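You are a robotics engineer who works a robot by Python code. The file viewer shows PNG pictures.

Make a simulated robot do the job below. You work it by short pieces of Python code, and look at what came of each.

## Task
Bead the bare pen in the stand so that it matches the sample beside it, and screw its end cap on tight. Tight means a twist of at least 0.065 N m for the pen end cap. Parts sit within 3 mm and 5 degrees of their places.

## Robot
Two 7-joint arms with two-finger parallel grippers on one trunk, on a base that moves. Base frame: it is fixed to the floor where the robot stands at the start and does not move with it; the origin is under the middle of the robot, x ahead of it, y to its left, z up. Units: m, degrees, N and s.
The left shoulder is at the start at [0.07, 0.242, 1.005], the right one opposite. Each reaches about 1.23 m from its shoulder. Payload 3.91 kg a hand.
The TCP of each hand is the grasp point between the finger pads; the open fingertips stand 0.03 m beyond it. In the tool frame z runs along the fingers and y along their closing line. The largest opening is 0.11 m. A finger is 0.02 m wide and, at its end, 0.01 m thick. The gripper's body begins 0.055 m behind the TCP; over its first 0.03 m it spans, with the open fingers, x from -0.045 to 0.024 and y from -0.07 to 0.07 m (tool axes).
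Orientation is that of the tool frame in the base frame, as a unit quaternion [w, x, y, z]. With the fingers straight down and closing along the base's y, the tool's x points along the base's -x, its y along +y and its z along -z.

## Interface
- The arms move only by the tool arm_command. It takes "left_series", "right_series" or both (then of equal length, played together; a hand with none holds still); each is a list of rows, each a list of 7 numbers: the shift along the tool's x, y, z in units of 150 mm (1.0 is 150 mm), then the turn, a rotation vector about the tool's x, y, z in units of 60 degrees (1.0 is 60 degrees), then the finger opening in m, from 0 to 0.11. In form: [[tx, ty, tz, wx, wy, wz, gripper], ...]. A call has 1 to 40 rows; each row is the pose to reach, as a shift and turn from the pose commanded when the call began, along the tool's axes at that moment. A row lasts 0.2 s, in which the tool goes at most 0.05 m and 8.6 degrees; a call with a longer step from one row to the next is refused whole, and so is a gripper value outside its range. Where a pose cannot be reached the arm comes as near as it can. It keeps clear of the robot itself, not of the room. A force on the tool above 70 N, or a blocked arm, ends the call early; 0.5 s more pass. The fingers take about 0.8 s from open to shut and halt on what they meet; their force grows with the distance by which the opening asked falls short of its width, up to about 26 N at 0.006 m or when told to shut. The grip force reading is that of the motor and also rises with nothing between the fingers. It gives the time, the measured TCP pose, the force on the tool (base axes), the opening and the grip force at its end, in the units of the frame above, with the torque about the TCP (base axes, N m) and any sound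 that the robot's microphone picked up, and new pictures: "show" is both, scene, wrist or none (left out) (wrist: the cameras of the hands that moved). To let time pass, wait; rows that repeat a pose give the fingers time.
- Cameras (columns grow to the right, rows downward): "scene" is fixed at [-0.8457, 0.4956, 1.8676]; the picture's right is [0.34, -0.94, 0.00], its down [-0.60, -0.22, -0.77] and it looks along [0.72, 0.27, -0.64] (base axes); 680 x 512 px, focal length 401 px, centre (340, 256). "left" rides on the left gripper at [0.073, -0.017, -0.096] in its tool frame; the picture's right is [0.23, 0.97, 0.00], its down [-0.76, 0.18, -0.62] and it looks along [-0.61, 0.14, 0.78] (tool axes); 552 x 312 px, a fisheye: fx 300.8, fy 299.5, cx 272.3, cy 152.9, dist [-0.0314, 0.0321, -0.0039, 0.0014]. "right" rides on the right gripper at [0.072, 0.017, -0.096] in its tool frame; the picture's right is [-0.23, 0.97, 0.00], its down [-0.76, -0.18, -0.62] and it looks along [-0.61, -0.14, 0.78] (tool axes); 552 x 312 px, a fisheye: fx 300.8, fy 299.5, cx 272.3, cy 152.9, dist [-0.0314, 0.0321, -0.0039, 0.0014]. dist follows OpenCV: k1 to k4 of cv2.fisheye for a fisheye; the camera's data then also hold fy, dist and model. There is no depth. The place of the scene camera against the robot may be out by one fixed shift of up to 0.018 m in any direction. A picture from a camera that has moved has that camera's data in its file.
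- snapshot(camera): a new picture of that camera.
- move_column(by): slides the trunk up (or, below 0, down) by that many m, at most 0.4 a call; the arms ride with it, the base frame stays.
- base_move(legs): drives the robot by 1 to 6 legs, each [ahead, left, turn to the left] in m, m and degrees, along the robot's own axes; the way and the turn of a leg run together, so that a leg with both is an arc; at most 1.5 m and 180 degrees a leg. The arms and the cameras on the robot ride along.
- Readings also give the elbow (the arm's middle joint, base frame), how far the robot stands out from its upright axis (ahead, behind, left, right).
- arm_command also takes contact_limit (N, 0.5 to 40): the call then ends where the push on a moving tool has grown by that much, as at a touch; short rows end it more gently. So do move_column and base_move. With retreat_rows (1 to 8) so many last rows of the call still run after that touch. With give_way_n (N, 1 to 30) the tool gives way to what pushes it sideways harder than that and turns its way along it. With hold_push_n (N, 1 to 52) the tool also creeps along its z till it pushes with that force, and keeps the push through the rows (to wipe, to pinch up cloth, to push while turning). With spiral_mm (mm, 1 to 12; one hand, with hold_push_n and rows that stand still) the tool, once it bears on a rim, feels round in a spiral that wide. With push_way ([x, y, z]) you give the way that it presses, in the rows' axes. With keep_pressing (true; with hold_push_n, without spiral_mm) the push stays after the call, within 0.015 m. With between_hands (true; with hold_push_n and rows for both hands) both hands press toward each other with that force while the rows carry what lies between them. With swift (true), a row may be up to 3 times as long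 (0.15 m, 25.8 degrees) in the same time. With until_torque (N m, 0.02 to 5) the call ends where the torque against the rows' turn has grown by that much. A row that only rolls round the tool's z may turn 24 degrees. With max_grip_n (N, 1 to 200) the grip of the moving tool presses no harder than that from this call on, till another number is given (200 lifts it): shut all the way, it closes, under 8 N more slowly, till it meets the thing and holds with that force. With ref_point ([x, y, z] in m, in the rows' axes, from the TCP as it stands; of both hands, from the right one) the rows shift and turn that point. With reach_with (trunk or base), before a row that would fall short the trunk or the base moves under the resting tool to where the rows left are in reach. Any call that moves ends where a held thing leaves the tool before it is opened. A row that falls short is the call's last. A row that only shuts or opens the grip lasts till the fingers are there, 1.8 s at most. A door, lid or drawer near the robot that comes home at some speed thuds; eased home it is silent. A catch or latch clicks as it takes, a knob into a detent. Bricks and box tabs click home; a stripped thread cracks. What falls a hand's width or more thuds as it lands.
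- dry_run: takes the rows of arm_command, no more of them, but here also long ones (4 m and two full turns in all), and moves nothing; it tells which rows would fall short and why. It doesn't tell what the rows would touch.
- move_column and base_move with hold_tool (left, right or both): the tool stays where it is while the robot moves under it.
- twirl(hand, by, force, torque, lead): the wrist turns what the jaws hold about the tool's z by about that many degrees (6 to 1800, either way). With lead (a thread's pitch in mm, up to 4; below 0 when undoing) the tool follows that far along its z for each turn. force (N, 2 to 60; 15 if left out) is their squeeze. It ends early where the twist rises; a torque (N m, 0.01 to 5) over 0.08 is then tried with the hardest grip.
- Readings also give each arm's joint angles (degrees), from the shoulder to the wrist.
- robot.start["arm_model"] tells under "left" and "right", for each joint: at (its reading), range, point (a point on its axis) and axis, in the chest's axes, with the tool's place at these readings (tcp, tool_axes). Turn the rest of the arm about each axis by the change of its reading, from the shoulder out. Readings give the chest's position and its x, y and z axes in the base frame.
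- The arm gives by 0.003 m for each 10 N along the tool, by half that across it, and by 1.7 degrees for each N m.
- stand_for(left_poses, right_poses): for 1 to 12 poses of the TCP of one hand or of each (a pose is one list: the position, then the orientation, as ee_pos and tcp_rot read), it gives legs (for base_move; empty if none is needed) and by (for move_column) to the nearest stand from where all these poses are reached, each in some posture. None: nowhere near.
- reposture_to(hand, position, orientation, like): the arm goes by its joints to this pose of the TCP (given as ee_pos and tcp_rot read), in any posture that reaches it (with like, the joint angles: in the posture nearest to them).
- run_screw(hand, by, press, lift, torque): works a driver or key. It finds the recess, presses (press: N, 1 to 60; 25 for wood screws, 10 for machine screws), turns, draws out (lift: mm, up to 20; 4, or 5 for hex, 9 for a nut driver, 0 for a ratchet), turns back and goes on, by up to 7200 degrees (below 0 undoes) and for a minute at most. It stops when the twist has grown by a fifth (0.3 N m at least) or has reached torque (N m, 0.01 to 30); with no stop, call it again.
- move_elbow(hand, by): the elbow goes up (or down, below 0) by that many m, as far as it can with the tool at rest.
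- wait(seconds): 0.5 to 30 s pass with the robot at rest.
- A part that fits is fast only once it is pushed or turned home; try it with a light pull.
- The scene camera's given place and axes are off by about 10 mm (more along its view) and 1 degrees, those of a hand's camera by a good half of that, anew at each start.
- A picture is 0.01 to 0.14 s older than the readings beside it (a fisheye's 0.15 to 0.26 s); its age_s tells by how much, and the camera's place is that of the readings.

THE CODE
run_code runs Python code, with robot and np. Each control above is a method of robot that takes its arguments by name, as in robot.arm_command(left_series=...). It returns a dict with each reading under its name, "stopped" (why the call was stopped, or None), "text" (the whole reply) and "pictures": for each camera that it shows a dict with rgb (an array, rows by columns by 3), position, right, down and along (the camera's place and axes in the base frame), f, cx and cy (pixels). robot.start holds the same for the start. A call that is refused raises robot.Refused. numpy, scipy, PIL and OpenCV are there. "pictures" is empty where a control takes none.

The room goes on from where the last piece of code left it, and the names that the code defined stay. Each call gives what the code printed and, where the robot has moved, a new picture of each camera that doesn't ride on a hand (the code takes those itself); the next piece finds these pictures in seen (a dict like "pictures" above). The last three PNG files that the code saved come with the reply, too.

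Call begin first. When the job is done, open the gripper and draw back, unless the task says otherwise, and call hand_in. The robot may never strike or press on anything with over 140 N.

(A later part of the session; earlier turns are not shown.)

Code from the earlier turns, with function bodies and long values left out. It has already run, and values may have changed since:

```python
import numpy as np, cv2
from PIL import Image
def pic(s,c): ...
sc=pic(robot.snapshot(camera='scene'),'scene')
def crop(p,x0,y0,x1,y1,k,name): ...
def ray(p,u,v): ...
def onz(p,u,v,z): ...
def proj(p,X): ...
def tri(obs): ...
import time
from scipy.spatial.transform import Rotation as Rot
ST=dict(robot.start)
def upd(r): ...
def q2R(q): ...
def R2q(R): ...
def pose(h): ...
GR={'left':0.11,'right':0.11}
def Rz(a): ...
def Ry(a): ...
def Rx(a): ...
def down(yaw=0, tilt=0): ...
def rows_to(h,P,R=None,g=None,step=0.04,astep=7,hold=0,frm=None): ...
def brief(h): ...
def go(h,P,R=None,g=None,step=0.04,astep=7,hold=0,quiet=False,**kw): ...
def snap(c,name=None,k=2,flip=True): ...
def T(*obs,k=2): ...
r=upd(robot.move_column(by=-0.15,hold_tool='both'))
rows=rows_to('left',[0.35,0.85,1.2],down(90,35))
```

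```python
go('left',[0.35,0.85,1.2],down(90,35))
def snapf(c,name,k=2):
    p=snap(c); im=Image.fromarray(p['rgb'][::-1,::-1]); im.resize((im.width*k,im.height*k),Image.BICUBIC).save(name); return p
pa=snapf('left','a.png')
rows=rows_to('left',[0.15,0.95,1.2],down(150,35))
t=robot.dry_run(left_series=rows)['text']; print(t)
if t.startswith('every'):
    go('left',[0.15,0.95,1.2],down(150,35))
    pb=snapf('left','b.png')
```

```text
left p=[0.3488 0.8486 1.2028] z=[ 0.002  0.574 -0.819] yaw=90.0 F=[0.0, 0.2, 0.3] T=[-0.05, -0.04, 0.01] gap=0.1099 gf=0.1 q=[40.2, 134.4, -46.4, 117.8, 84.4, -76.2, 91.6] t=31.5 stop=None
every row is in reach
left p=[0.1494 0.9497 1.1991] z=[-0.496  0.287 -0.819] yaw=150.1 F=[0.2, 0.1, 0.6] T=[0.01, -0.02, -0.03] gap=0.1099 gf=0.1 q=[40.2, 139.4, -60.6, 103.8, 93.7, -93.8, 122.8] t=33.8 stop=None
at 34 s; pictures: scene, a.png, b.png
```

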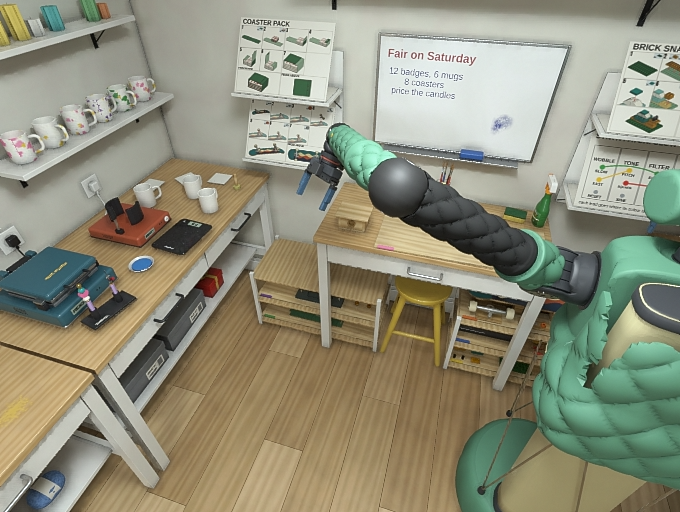

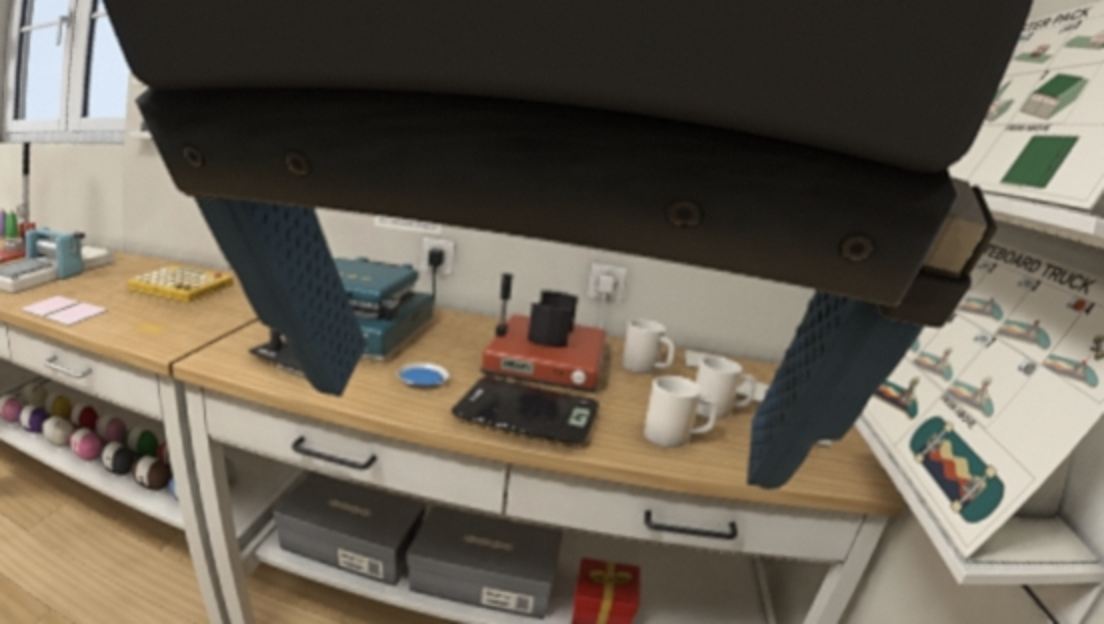

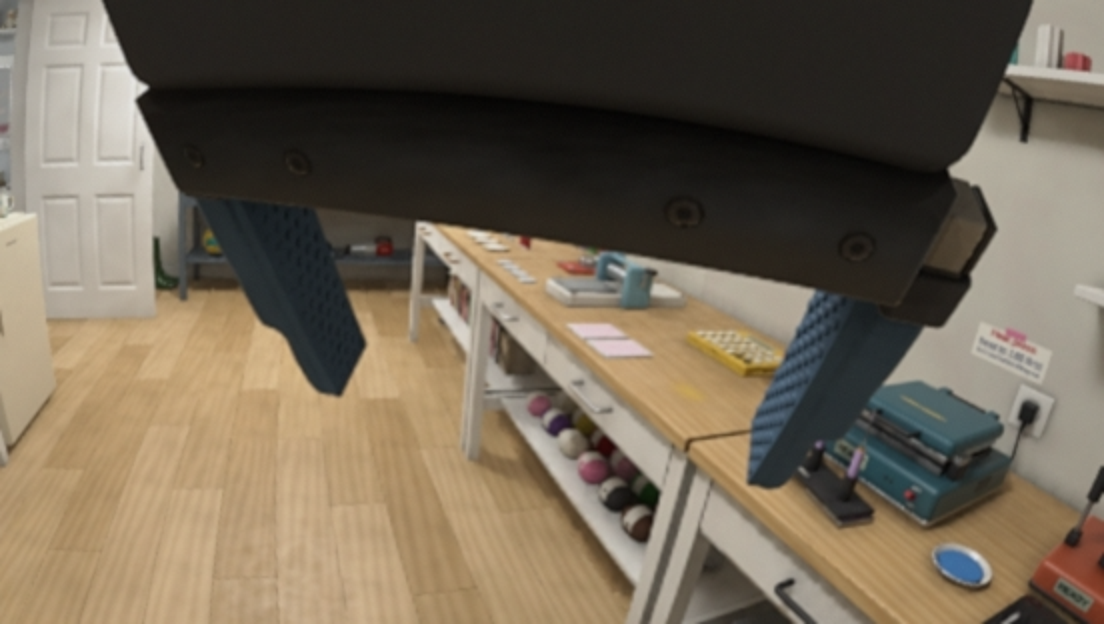

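```python
go('left',[0.35,0.85,1.2],down(90,20))
go('left',[0.52,0.35,1.15],down(0,0))
def base(): return np.array(ST['robot x, y, heading'])
def leg_to(x,y,hd,frm=None):
    b=base() if frm is None else np.array(frm)
    d=Rz(-b[2])@np.array([x-b[0],y-b[1],0]); return [float(d[0]),float(d[1]),float((hd-b[2]+180)%360-180)]
def drive(*legs,**kw):
    r=upd(robot.base_move(legs=list(legs),**kw)); print('base',base(),r['stopped'],ST['stands out'],ST['clock']); return r
r=drive(leg_to(-0.2,0.6,0))
r=drive([0,0,90])
print(r['text'])
```

```text
left p=[0.3508 0.8517 1.1999] z=[ 0.006  0.342 -0.939] yaw=89.7 F=[-0.1, 0.9, 0.3] T=[-0.01, 0.01, -0.01] gap=0.1099 gf=0.1 q=[47.5, 128.7, -46.7, 111.6, 96.1, -84.6, 83.5] t=36.0 stop=None
left p=[0.5197 0.346  1.1501] z=[-0.004  0.004 -1.   ] yaw=0.3 F=[-0.2, 0.3, 0.4] T=[0.03, -0.01, -0.01] gap=0.1099 gf=0.1 q=[-12.2, 121.6, 25.1, 132.1, 119.7, -77.2, 49.4] t=39.8 stop=None
base [-0.2013  0.6011  0.2   ] None [0.584, 0.27, 0.792, 0.73] 43.7
base [-0.2005  0.5954 90.9   ] None [0.583, 0.27, 0.795, 0.728] 47.8
clock: 47.8
left_ee_pos: [-0.5551, 1.1144, 1.1495]
left_tcp_rot: [0.002, 0.715, -0.699, 0.0]
left_ft_force: [0.1, 0.3, -0.5]
left_ft_torque: [0.02, -0.04, 0.0]
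left_finger_gap: 0.1099
left_finger_force: 0.2
left_joint angles: [-12.3, 121.7, 25.1, 132.1, 119.8, -77.0, 49.4]
left_elbow: [-0.8956, 0.7535, 1.4406]
right_ee_pos: [-0.0555, 1.081, 1.1171]
right_tcp_rot: [0.002, 0.714, -0.7, 0.001]
right_ft_force: [0.3, 0.3, 0.2]
right_ft_torque: [0.01, 0.02, 0.01]
right_finger_gap: 0.1101
right_finger_force: 0.0
right_joint angles: [101.1, 51.8, -79.0, 138.5, -70.6, 97.6, -91.4]
right_elbow: [0.4386, 1.0336, 1.229]
trunk travel left (down, up): [-0.6, 0.34]
robot x, y, heading: [-0.2005, 0.5954, 90.9]
stands out: [0.583, 0.27, 0.795, 0.728]
chest position: [-0.2002, 0.6062, 1.1541]
chest axes: [[-0.0166, 0.9998, -0.0066], [-0.9999, -0.0166, -0.0015], [-0.0016, 0.0066, 1.0]]
at 48 s; pictures: scene
```

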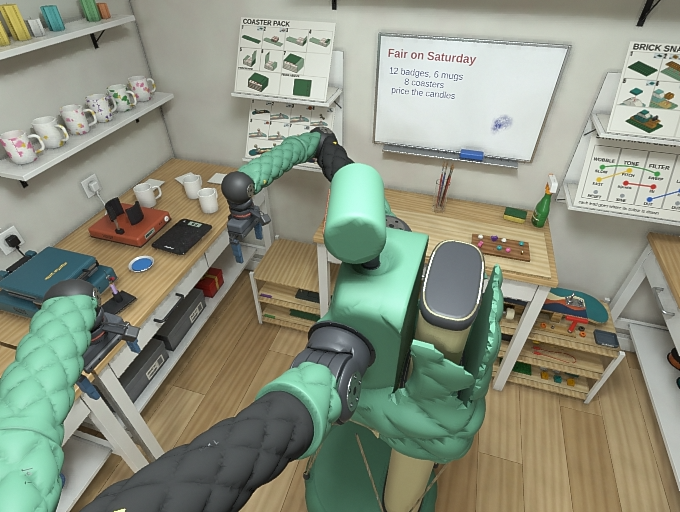

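```python
r=drive(leg_to(-0.22,0.9,90))
go('right',[-0.2,1.45,1.05],down(90,10))
q1=snapf('right','a.png')
go('right',[-0.10,1.48,1.02],down(90,10))
q2=snapf('right','b.png')
```

```text
base [-0.2119  0.8974 89.6   ] None [0.581, 0.27, 0.795, 0.728] 50.9
right p=[-0.1978  1.4506  1.0486] z=[-0.003  0.166 -0.986] yaw=89.9 F=[0.1, 0.3, -0.2] T=[-0.04, -0.01, -0.01] gap=0.1101 gf=0.1 q=[97.0, 34.8, -86.0, 131.0, -90.4, 93.2, -84.0] t=52.4 stop=None
right p=[-0.1024  1.4823  1.0196] z=[ 0.003  0.18  -0.984] yaw=89.9 F=[-0.3, -0.2, -0.1] T=[0.0, 0.0, 0.04] gap=0.1101 gf=0.2 q=[94.6, 46.4, -87.5, 132.3, -94.6, 91.5, -94.4] t=54.1 stop=None
at 54 s; pictures: scene, a.png, b.png
```

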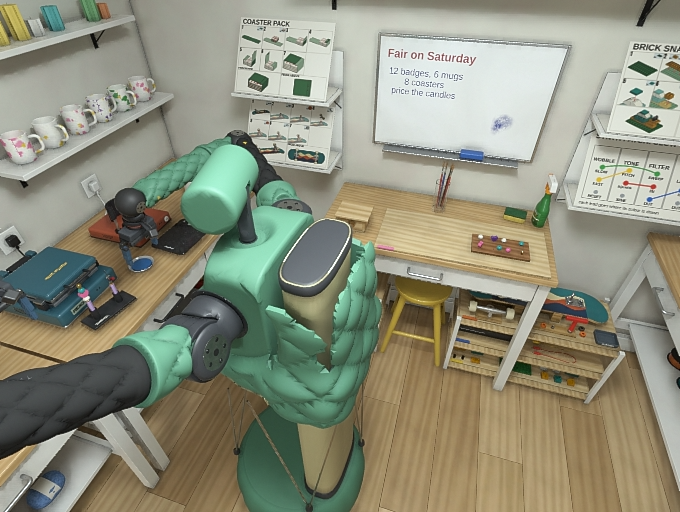

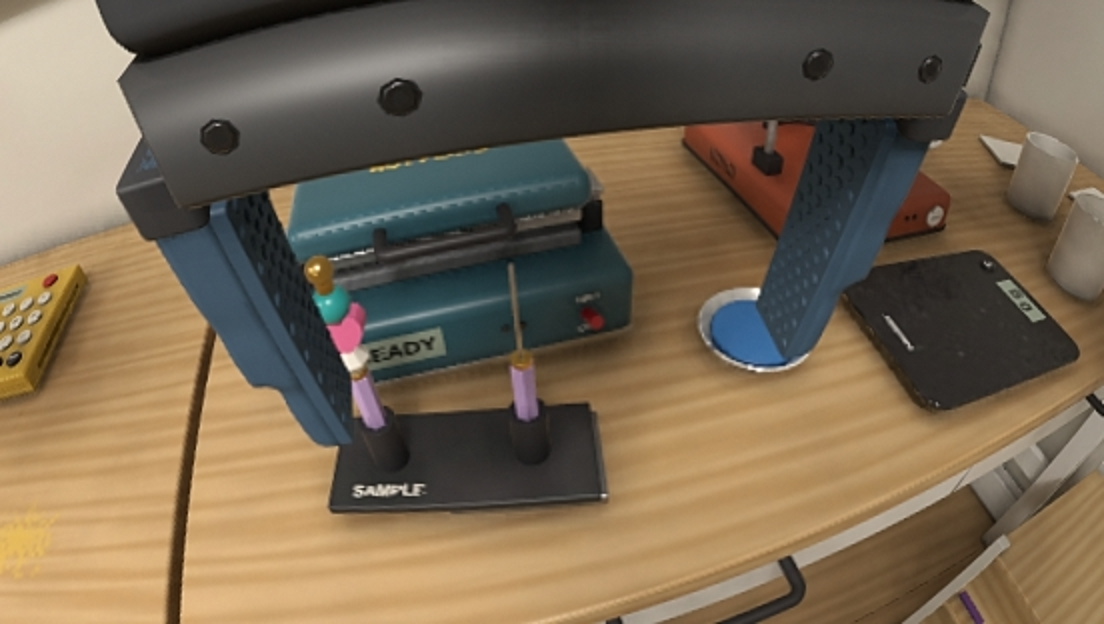

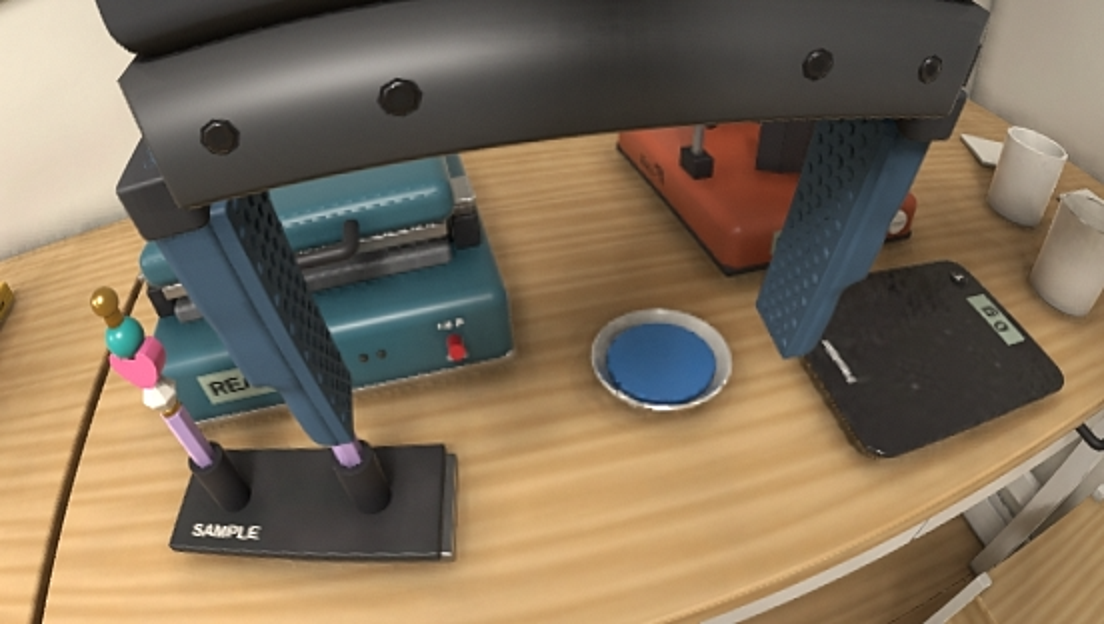

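```python
def uf(u,v,k=2): return 551-((u+0.5)/k-0.5),311-((v+0.5)/k-0.5)
def TF(*obs,k=2):
    X,e=tri([(p,*uf(u,v,k)) for p,u,v in obs]); return np.round(X,4),np.array(e).tolist()
print('cap',TF((q1,318,269),(q2,103,299)))
print('teal',TF((q1,331,302),(q2,125,337)))
print('white',TF((q1,355,360),(q2,159,397)))
print('corner FL',TF((q1,330,509),(q2,170,546)))
print('corner FR',TF((q1,600,497),(q2,441,554)))
print('corner BR',TF((q1,589,405),(q2,444,446)))
print('bare socket top',TF((q1,528,412),(q2,350,456)))
print('press top FR',TF((q1,588,186),(q2,448,189)))
print('press handle',TF((q1,506,209),(q2,351,224)))
print('red',TF((q1,594,320),(q2,457,350)))
```

```text
cap (array([-0.2806,  1.5936,  0.9764]), [[0.0, 0.0], [-0.0, -0.0]])
teal (array([-0.2801,  1.5937,  0.9548]), [[-0.1, -0.9], [0.1, 0.9]])
white (array([-0.2768,  1.5869,  0.9206]), [[-0.1, -0.6], [0.1, 0.7]])
corner FL (array([-0.3233,  1.5635,  0.8228]), [[-0.0, -0.2], [0.0, 0.2]])
corner FR (array([-0.1585,  1.5426,  0.8142]), [[0.0, 0.1], [-0.0, -0.1]])
corner BR (array([-0.1478,  1.6084,  0.8227]), [[0.0, 0.0], [-0.0, -0.0]])
bare socket top (array([-0.1918,  1.578 ,  0.8658]), [[0.0, 0.1], [-0.0, -0.1]])
press top FR (array([-0.1197,  1.7114,  0.9285]), [[-0.1, 1.3], [0.1, -1.5]])
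press handle (array([-0.1789,  1.6973,  0.9267]), [[0.0, 0.1], [-0.0, -0.1]])
red (array([-0.1303,  1.6595,  0.8493]), [[-0.1, -0.4], [0.1, 0.4]])
at 54 s; pictures: none, as the robot has not moved
```

```python
def zoomf(p,X,name,half=50,k=8,flip=True,halfv=None):
    u,v=proj(p,X); halfv=halfv or half
    u0=int(round(u))-half; v0=int(round(v))-halfv
    im=Image.fromarray(p['rgb']).crop((u0,v0,u0+2*half,v0+2*halfv)).resize((2*half*k,2*halfv*k),Image.BICUBIC)
    if flip: im=im.rotate(180)
    if name: im.save(name)
    return im,(u0,v0)
go('right',[-0.20,1.45,1.02],down(90,30))
go('right',[-0.26,1.50,0.98],down(90,40))
q3=snapf('right','a.png')
zoomf(q3,[-0.279,1.591,0.945],'b.png',half=50,halfv=65)
```

```text
right p=[-0.2014  1.447   1.019 ] z=[ 0.002  0.498 -0.867] yaw=89.9 F=[-0.7, 0.6, 1.3] T=[0.0, -0.04, -0.06] gap=0.1101 gf=0.1 q=[96.1, 33.4, -91.0, 138.7, -114.2, 95.5, -75.7] t=55.9 stop=None
right p=[-0.2604  1.5015  0.9798] z=[-0.002  0.642 -0.767] yaw=90.1 F=[-0.8, -0.7, -0.6] T=[-0.01, 0.0, 0.02] gap=0.1101 gf=0.0 q=[93.8, 26.1, -96.7, 132.0, -129.7, 95.1, -74.1] t=57.1 stop=None
at 57 s; pictures: scene, a.png, b.png
```

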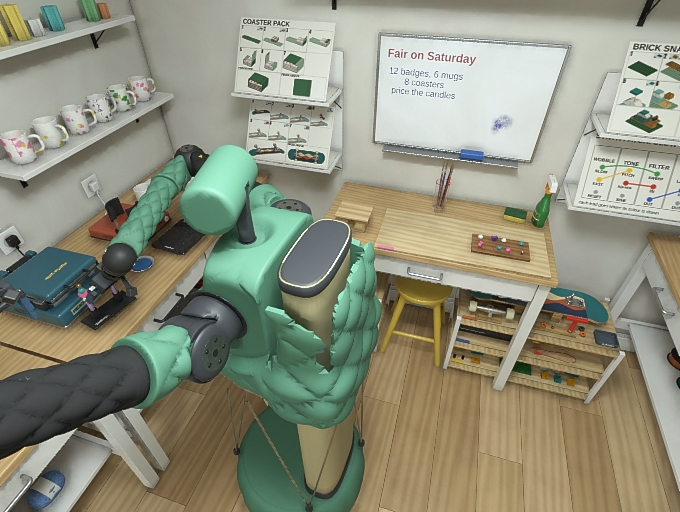

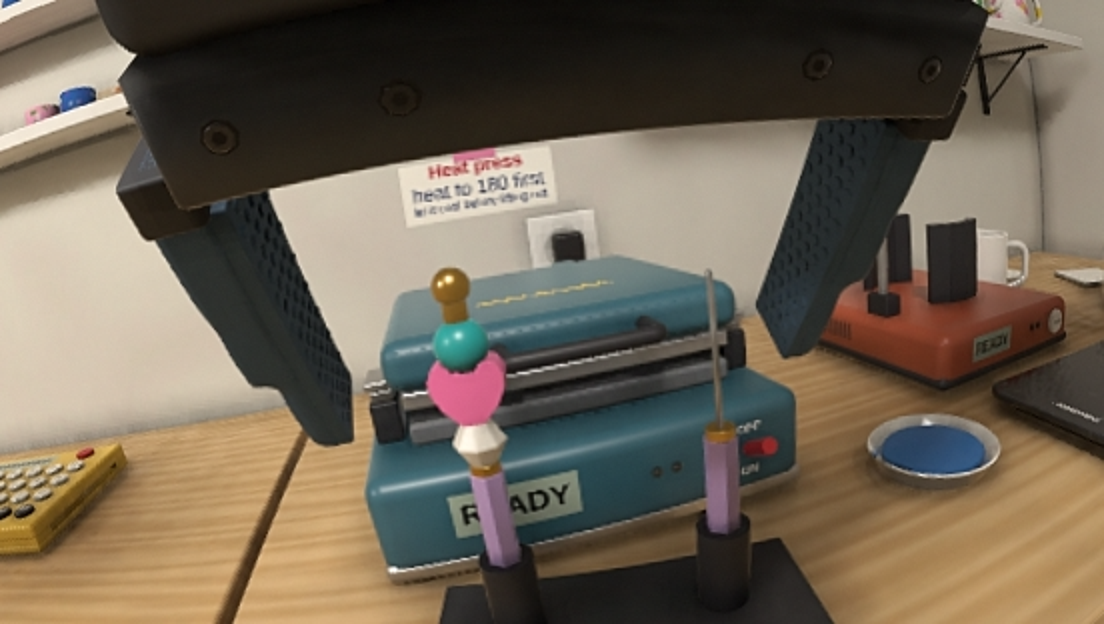

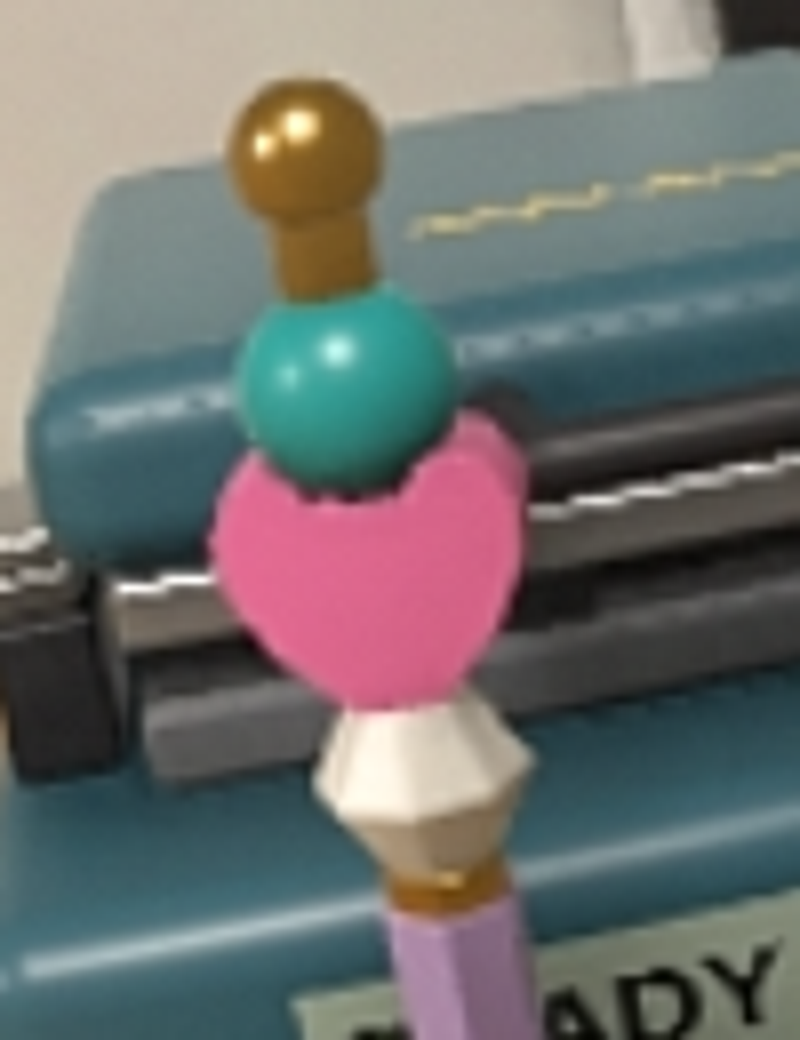

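```python
VP=[]
def sn(c,name=None):
    upd(robot.wait(seconds=0.5))
    p=snap(c)
    if name:
        im=Image.fromarray(p['rgb'][::-1,::-1]); im.resize((im.width*2,im.height*2),Image.BICUBIC).save(name)
    return p
def sheet(ps,name,cols=2,k=1.3):
    w,h=int(552*k),int(312*k); rows=(len(ps)+cols-1)//cols
    S=Image.new('RGB',(w*cols,h*rows))
    for i,p in enumerate(ps): S.paste(Image.fromarray(p['rgb'][::-1,::-1]).resize((w,h),Image.BICUBIC),((i%cols)*w,(i//cols)*h))
    S.save(name)
VP.append(sn('right'))
def look_pose(X,yaw,tilt,dist,ang=27,side=0.0):
    R=down(yaw,tilt); c=np.array([0.072,0.017,-0.096])
    d=np.array([-np.sin(np.radians(ang)),-0.12+side,np.cos(np.radians(ang))]); d/=np.linalg.norm(d)
    return np.array(X)-R@(c+d*dist),R
mid=np.array([-0.236,1.586,0.955])
plan=[(90,20,0.21),(120,20,0.22),(125,0,0.22),(90,0,0.21),(55,0,0.22),(60,25,0.22),(90,-15,0.2)]
for yaw,tilt,dist in plan:
    P,R=look_pose(mid,yaw,tilt,dist)
    tips=[P+R@np.array([0,s*0.06,0.03]) for s in(1,-1)]
    print(np.round(P,3),np.round(tips,3).tolist())
```

```text
[-0.244  1.534  1.032] [[-0.304, 1.544, 1.003], [-0.184, 1.544, 1.003]]
[-0.214  1.53   1.038] [[-0.271, 1.509, 1.01], [-0.168, 1.569, 1.01]]
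[-0.228  1.558  1.054] [[-0.277, 1.524, 1.024], [-0.179, 1.593, 1.024]]
[-0.244  1.563  1.045] [[-0.304, 1.563, 1.015], [-0.184, 1.563, 1.015]]
[-0.259  1.569  1.054] [[-0.308, 1.603, 1.024], [-0.21, 1.535, 1.024]]
[-0.277  1.533  1.033] [[-0.323, 1.574, 1.006], [-0.219, 1.514, 1.006]]
[-0.243  1.589  1.038] [[-0.303, 1.582, 1.009], [-0.183, 1.582, 1.009]]
at 58 s; pictures: scene
```

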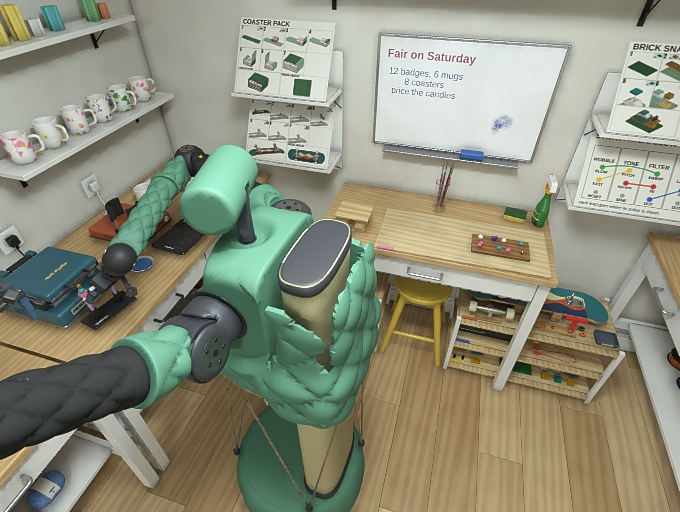

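```python
go('right',[-0.25,1.50,1.03],down(90,30))
for yaw,tilt,dist in plan:
    P,R=look_pose(mid+[0,0,0.005],yaw,tilt,dist)
    go('right',P,R); VP.append(sn('right'))
sheet(VP[:4],'a.png'); sheet(VP[4:],'b.png')
```

```text
right p=[-0.2503  1.4996  1.0312] z=[ 0.006  0.498 -0.867] yaw=89.8 F=[0.3, -0.3, 0.1] T=[0.01, -0.01, 0.0] gap=0.1101 gf=0.0 q=[96.3, 28.0, -90.1, 129.6, -113.6, 94.7, -79.2] t=58.4 stop=None
right p=[-0.2421  1.5367  1.0357] z=[-0.004  0.342 -0.94 ] yaw=90.4 F=[-0.6, 0.4, 0.3] T=[0.01, -0.01, -0.03] gap=0.1101 gf=0.1 q=[95.3, 29.5, -87.7, 123.0, -104.0, 92.3, -87.5] t=59.9 stop=None
right p=[-0.2145  1.5291  1.0436] z=[-0.17   0.3   -0.939] yaw=120.0 F=[0.0, -0.8, -0.9] T=[-0.02, 0.01, -0.01] gap=0.1101 gf=0.0 q=[94.9, 36.4, -86.2, 125.9, -100.9, 83.1, -119.6] t=61.9 stop=None
right p=[-0.2287  1.5565  1.0578] z=[-0.002  0.001 -1.   ] yaw=125.3 F=[0.7, 0.1, -0.3] T=[0.02, 0.02, -0.02] gap=0.1101 gf=0.1 q=[96.5, 29.9, -86.7, 112.8, -82.6, 93.5, -132.0] t=63.4 stop=None
right p=[-0.244   1.5638  1.0499] z=[-0.004 -0.004 -1.   ] yaw=89.6 F=[0.3, -0.3, 0.0] T=[0.01, -0.02, 0.02] gap=0.1101 gf=0.1 q=[97.1, 28.3, -88.3, 111.2, -82.6, 92.1, -96.5] t=65.4 stop=None
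right p=[-0.2596  1.5703  1.0596] z=[ 0.  0. -1.] yaw=55.3 F=[-0.3, 0.3, -0.7] T=[0.0, -0.03, -0.01] gap=0.1101 gf=0.0 q=[99.5, 26.4, -89.7, 109.3, -80.9, 91.3, -62.4] t=67.4 stop=None
right p=[-0.2763  1.5327  1.0367] z=[ 0.216  0.369 -0.904] yaw=59.6 F=[-0.3, -0.1, -0.3] T=[0.0, 0.01, 0.0] gap=0.1101 gf=0.0 q=[105.6, 20.4, -98.3, 118.7, -99.1, 96.0, -52.7] t=69.1 stop=None
right p=[-0.2439  1.5904  1.0455] z=[-0.001 -0.259 -0.966] yaw=90.2 F=[0.4, -1.2, 0.0] T=[0.0, -0.01, 0.0] gap=0.1101 gf=0.0 q=[96.2, 26.1, -88.8, 101.3, -69.6, 96.1, -103.9] t=71.6 stop=None
at 72 s; pictures: scene, a.png, b.png
```

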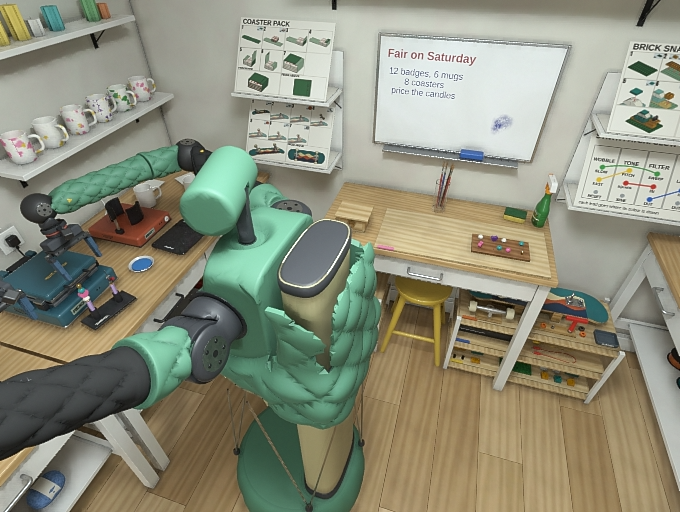

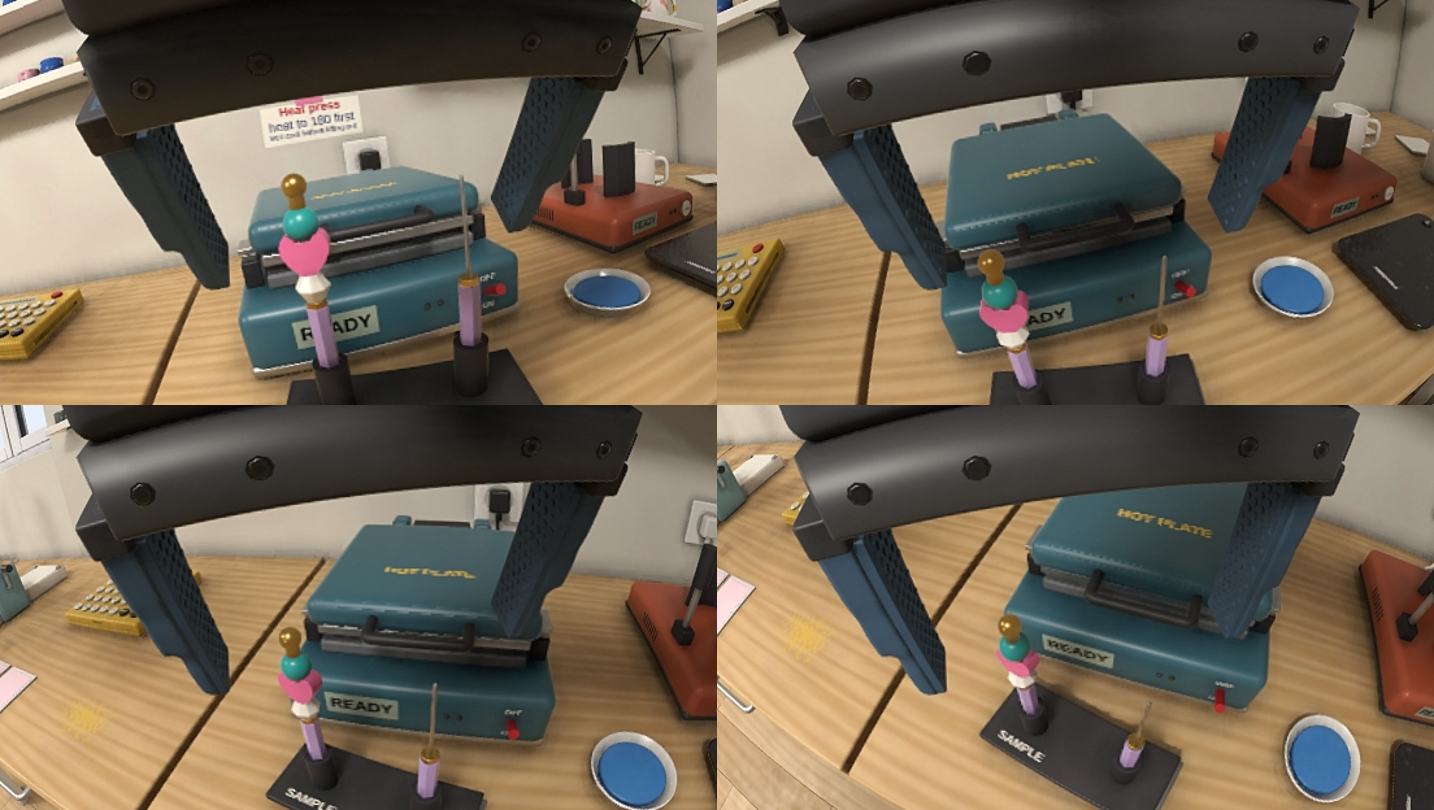

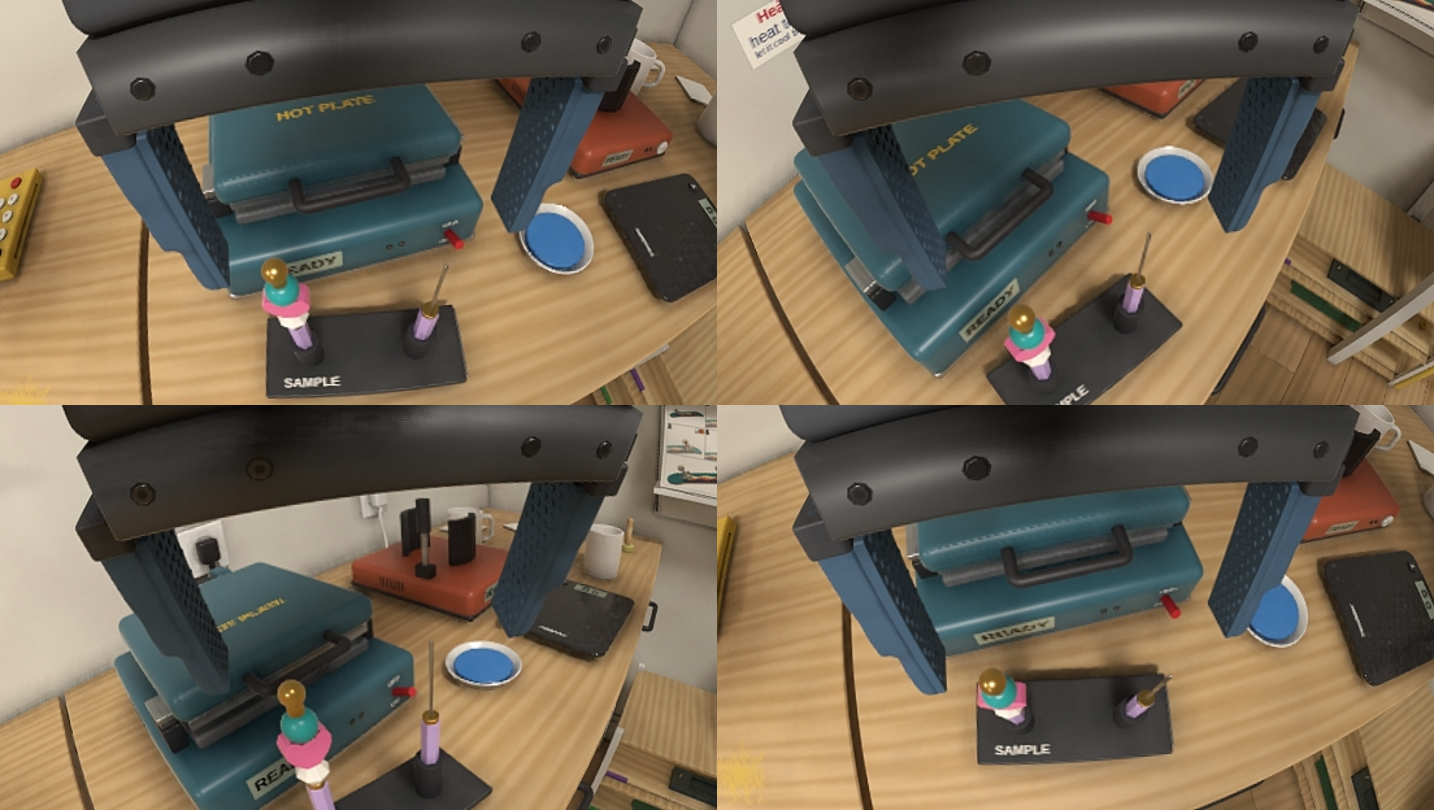

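```python
from scipy.optimize import least_squares
import itertools
def camR(p): 
    M=np.array([p['right'],p['down'],p['along']]).T; U,S,Vt=np.linalg.svd(M); return U@Vt
for p in VP[:3]:
    P,R=p['tcp']; print(np.round(R.T@(p['position']-P),4), np.round(R.T@camR(p),4).tolist())
def unproj(p,uv):
    uv=np.atleast_2d(uv).astype(float)
    x=(uv[:,0]-p['cx'])/p['f']; y=(uv[:,1]-p['cy'])/p['fy']; td=np.hypot(x,y); k=p['dist']; t=td.copy()
    for i in range(10):
        t-=(t*(1+k[0]*t**2+k[1]*t**4+k[2]*t**6+k[3]*t**8)-td)/(1+3*k[0]*t**2+5*k[1]*t**4+7*k[2]*t**6+9*k[3]*t**8)
    s=np.sin(t)/np.maximum(td,1e-12); return np.c_[x*s,y*s,np.cos(t)]
def projc(p,c):
    c=np.atleast_2d(c); r=np.maximum(np.hypot(c[:,0],c[:,1]),1e-12); t=np.arctan2(r,c[:,2]); k=p['dist']
    td=t*(1+k[0]*t**2+k[1]*t**4+k[2]*t**6+k[3]*t**8)
    return np.c_[p['cx']+p['f']*td*c[:,0]/r,p['cy']+p['fy']*td*c[:,1]/r]
maskR=np.full((312,552),255,np.uint8)
cv2.fillPoly(maskR,[np.array([[50,312],[70,238],[86,232],[115,168],[148,128],[163,128],[178,160],[150,246],[300,234],[410,210],[371,125],[372,85],[398,85],[432,118],[475,188],[497,208],[497,275],[510,312]])],0)
sift=cv2.SIFT_create(contrastThreshold=0.015)
def feats(p,mask):
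    g=cv2.cvtColor(p['rgb'],cv2.COLOR_RGB2GRAY); g=cv2.resize(g,None,fx=2,fy=2,interpolation=cv2.INTER_CUBIC)
    m=cv2.resize(cv2.erode(mask,np.ones((7,7),np.uint8)),None,fx=2,fy=2,interpolation=cv2.INTER_NEAREST)
    kp,de=sift.detectAndCompute(g,m)
    uv=(np.array([k.pt for k in kp])-0.25+0.5)/2-0.5
    sz=np.array([k.size for k in kp])/2
    ok=sz<9
    return uv[ok],de[ok]
def matches(V,mask):
    F=[feats(p,mask) for p in V]; bf=cv2.BFMatcher(); out=[]
    for i,j in itertools.combinations(range(len(V)),2):
        b=V[j]['position']-V[i]['position']
        if np.linalg.norm(b)<0.01: continue
        mm=[m for m,n in bf.knnMatch(F[i][1],F[j][1],k=2) if m.distance<0.72*n.distance]
        if not mm: continue
        a=F[i][0][[m.queryIdx for m in mm]]; c=F[j][0][[m.trainIdx for m in mm]]
        da=unproj(V[i],a)@camR(V[i]).T; dc=unproj(V[j],c)@camR(V[j]).T
        n=np.cross(b,da); n/=np.linalg.norm(n,axis=1)[:,None]
        e=np.abs((n*dc).sum(1))*300
        for k in np.where(e<12)[0]: out.append((i,mm[k].queryIdx,j,mm[k].trainIdx))
    par={}
    def find(x):
        while par.setdefault(x,x)!=x: x=par[x]
        return x
    for i,a,j,c in out: par[find((i,a))]=find((j,c))
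    tr={}
    for x in list(par): tr.setdefault(find(x),[]).append(x)
    tracks=[]
    for t in tr.values():
        if len(set(i for i,_ in t))==len(t) and len(t)>=3: tracks.append([(i,*F[i][0][a]) for i,a in t])
    return tracks
tracks=matches(VP,maskR); print(len(tracks),np.bincount([len(t) for t in tracks]))
```

```text
[ 0.074   0.0162 -0.0954] [[-0.2274, -0.7621, -0.6062], [0.9738, -0.1759, -0.1442], [0.0032, -0.6231, 0.7822]]
[ 0.0742  0.0181 -0.0961] [[-0.2263, -0.7607, -0.6084], [0.9741, -0.178, -0.1397], [-0.0021, -0.6242, 0.7813]]
[ 0.0749  0.0165 -0.0954] [[-0.2267, -0.7624, -0.6061], [0.974, -0.1779, -0.1405], [-0.0007, -0.6222, 0.7829]]
144 [ 0  0  0 97 35  9  3]
at 72 s; pictures: none, as the robot has not moved
```

```python
for p in VP:
    P,R=p['tcp']; print(np.round(R.T@(p['position']-P),4), np.round(Rot.from_matrix(R.T@camR(p)@(VP[0]['tcp'][1].T@camR(VP[0])).T).as_rotvec(degrees=True),2))
from scipy.sparse import lil_matrix
def BA(V,tracks,poses,sp=0.0005,sr=0.15,verbose=True):
    # poses: list of (pos,Rcam). unknown: mount shift (cam axes), mount rot, per view corrections, points
    nv=len(V); ob=[(k,i,u,v) for k,t in enumerate(tracks) for i,u,v in t]
    K=np.array([o[0] for o in ob]); I=np.array([o[1] for o in ob]); UV=np.array([o[2:] for o in ob])
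    X0=[]
    for t in tracks:
        A=np.zeros((3,3));b=np.zeros(3)
        for i,u,v in t:
            d=poses[i][1]@unproj(V[i],[u,v])[0]; M=np.eye(3)-np.outer(d,d); A+=M; b+=M@poses[i][0]
        X0.append(np.linalg.solve(A+1e-9*np.eye(3),b))
    Pp=np.array([p[0] for p in poses]); Rp=np.array([p[1] for p in poses])
    def cams(x):
        dv=x[6:6+6*nv].reshape(nv,6)
        C=Pp+Rp@(x[:3]*1e-3)+dv[:,:3]*1e-3
        Rc=Rot.from_rotvec(dv[:,3:],degrees=True).as_matrix()@Rp@Rot.from_rotvec(x[3:6],degrees=True).as_matrix()
        return C,Rc,dv
    def res(x):
        C,Rc,dv=cams(x); X=x[6+6*nv:].reshape(-1,3)*1e-3
        c=np.einsum('nji,nj->ni',Rc[I],X[K]-C[I])
        e=(projc(V[0],c)-UV)/0.3
        n=np.linalg.norm(e,axis=1,keepdims=True); e=e*np.sqrt(np.log1p(n**2/2)*2)/np.maximum(n,1e-9)
        return np.r_[e.ravel(),(dv[:,:3]*1e-3/sp).ravel(),(dv[:,3:]/sr).ravel(),x[:3]/6,x[3:6]/0.7]
    x0=np.r_[np.zeros(6+6*nv),np.array(X0).ravel()*1e3]
    r=least_squares(res,x0,method='lm' ,max_nfev=60*len(x0))
    C,Rc,dv=cams(r.x); X=r.x[6+6*nv:].reshape(-1,3)*1e-3
    e=np.linalg.norm(projc(V[0],np.einsum('nji,nj->ni',Rc[I],X[K]-C[I]))-UV,axis=1)
    cov=np.linalg.pinv(r.jac.T@r.jac)
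    if verbose:
        print('cost',r.cost,'med err',np.median(e),'mount',np.round(r.x[:6],2),'sd',np.round(np.sqrt(np.diag(cov))[:6],2)); print(np.round(dv,2))
    return r.x[:6],C,Rc,X,e,K
t0=time.time()
posesA=[(p['position'],camR(p)) for p in VP]
cm=np.mean([p['tcp'][1].T@(p['position']-p['tcp'][0]) for p in VP],0); Rm=Rot.from_matrix([p['tcp'][1].T@camR(p) for p in VP]).mean().as_matrix()
posesB=[(p['tcp'][0]+p['tcp'][1]@cm,p['tcp'][1]@Rm) for p in VP]
oA=BA(VP,tracks,posesA); print(time.time()-t0)
oB=BA(VP,tracks,posesB)
```

```text
[ 0.074   0.0162 -0.0954] [0. 0. 0.]
[ 0.0742  0.0181 -0.0961] [-0.28 -0.15 -0.07]
[ 0.0749  0.0165 -0.0954] [-0.24  0.01 -0.04]
[ 0.074   0.0163 -0.0938] [-0.25 -0.24 -0.09]
[ 0.0735  0.0161 -0.0949] [-0.11 -0.02 -0.07]
[ 0.073   0.0154 -0.0948] [-0.16 -0.08  0.01]
[ 0.0726  0.0167 -0.0957] [-0.07 -0.12 -0.05]
[ 0.0732  0.0158 -0.0944] [-0.2  -0.21 -0.  ]
cost 473.4366304271956 med err 0.17210216845624995 mount [ 1.   -6.44 -2.87  0.08  0.55 -0.39] sd [0.69 0.88 3.48 0.13 0.15 0.12]
[[ 0.13 -0.26 -0.07 -0.04 -0.01  0.11]
 [ 0.43 -0.33 -0.76 -0.   -0.02 -0.1 ]
 [-1.11  0.3  -0.2   0.06 -0.02 -0.06]
 [ 0.16 -0.15  0.69  0.04  0.08 -0.04]
 [ 0.11  0.49  0.7   0.02  0.06 -0.02]
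 [-0.23  0.45 -0.22 -0.03 -0.04  0.04]
 [ 0.34 -0.14 -0.25 -0.05  0.04  0.  ]
 [ 0.16 -0.36  0.11 -0.04  0.03  0.09]]
33.61136484146118
cost 493.2672570627238 med err 0.17528019512642637 mount [ 1.9  -5.2  -4.91 -0.04  0.66 -0.59] sd [0.69 0.88 3.49 0.13 0.15 0.12]
[[ 0.51 -0.02 -0.35 -0.12 -0.05  0.05]
 [-0.92 -0.86 -0.08  0.06  0.12  0.02]
 [-0.65  0.12 -0.25 -0.1  -0.08 -0.01]
 [ 0.35  0.23 -0.06  0.1   0.09 -0.  ]
 [ 0.19  0.5   0.81 -0.06 -0.04  0.01]
 [ 0.08  0.03 -0.19 -0.03 -0.03 -0.01]
 [ 0.17  0.32  0.24  0.07 -0.01  0.  ]
 [ 0.26 -0.32 -0.12  0.05 -0.04  0.02]]
at 72 s; pictures: none, as the robot has not moved
```

```python
def rel(h,d=(0,0,0),w=(0,0,0),g=None,n=None,hold=0,step=0.04,astep=7,quiet=False,**kw):
    d=np.array(d,float); w=np.array(w,float)
    if g is None: g=GR[h]
    GR[h]=g
    if n is None: n=int(max(1,np.ceil(np.linalg.norm(d)/step),np.ceil(np.linalg.norm(w)/astep)))
    rows=[list(map(float,np.r_[d*i/n/0.15,w*i/n/60,g])) for i in range(1,n+1)]; rows+=[rows[-1]]*hold
    r=upd(robot.arm_command(**{h+'_series':rows},**kw))
    if not quiet: print(brief(h))
    for l in r['text'].split('\n'):
        if any(k in l.lower() for k in ['sound','short','heard','click','thud','crack','reach']): print('  !!',l)
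    return r
go('right',[-0.08,1.50,1.05],down(90,0))
FG=[]
for g in [0.11,0.06,0.02]:
    rel('right',g=g,hold=3); p=sn('right'); p['gap']=ST['right_finger_gap']; FG.append(p)
def grid_crop(p,u0,v0,w,h,k,step=10):
    from PIL import ImageDraw
    im=Image.fromarray(p['rgb']).crop((u0,v0,u0+w,v0+h)).resize((w*k,h*k),Image.BICUBIC); d=ImageDraw.Draw(im)
    for u in range((u0//step+1)*step,u0+w,step):
        x=(u-u0+0.5)*k; d.line([x,0,x,8],fill=(255,255,0)); d.text((x+2,8),str(u),fill=(255,255,0))
    for v in range((v0//step+1)*step,v0+h,step):
        y=(v-v0+0.5)*k; d.line([0,y,8,y],fill=(255,255,0)); d.text((10,y-5),str(v),fill=(255,255,0))
    return im
S=Image.new('RGB',(1400,1050))
for i,p in enumerate(FG): S.paste(grid_crop(p,130,80,280,70 if i else 90,5).crop((0,0,1400,450)),(0,[0,400,725][i]))
S.save('a.png')
Image.fromarray(FG[2]['rgb']).resize((1104,624),Image.BICUBIC).save('b.png')
```

```text
right p=[-0.0801  1.4976  1.053 ] z=[ 0.003  0.003 -1.   ] yaw=90.0 F=[0.1, -1.3, -0.4] T=[-0.01, 0.06, -0.03] gap=0.1101 gf=0.1 q=[98.0, 47.7, -88.2, 126.1, -81.7, 93.0, -101.4] t=73.5 stop=None
right p=[-0.0812  1.4997  1.0513] z=[ 0.006  0.    -1.   ] yaw=90.0 F=[-0.5, -0.5, 0.8] T=[0.01, -0.01, 0.0] gap=0.1101 gf=0.0 q=[98.0, 47.6, -88.2, 126.0, -81.5, 93.2, -101.3] t=74.3 stop=None
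right p=[-0.0813  1.4994  1.051 ] z=[ 0.007 -0.001 -1.   ] yaw=89.8 F=[-0.6, 0.1, -0.5] T=[-0.02, 0.02, 0.0] gap=0.0598 gf=0.0 q=[98.0, 47.6, -88.3, 126.0, -81.5, 93.3, -101.3] t=76.2 stop=None
right p=[-0.0809  1.4997  1.0518] z=[ 0.006  0.006 -1.   ] yaw=90.0 F=[-0.1, 0.2, 0.0] T=[-0.01, 0.02, -0.02] gap=0.0202 gf=0.0 q=[98.1, 47.7, -88.2, 126.2, -81.8, 93.1, -101.3] t=78.1 stop=None
at 79 s; pictures: scene, a.png, b.png
```

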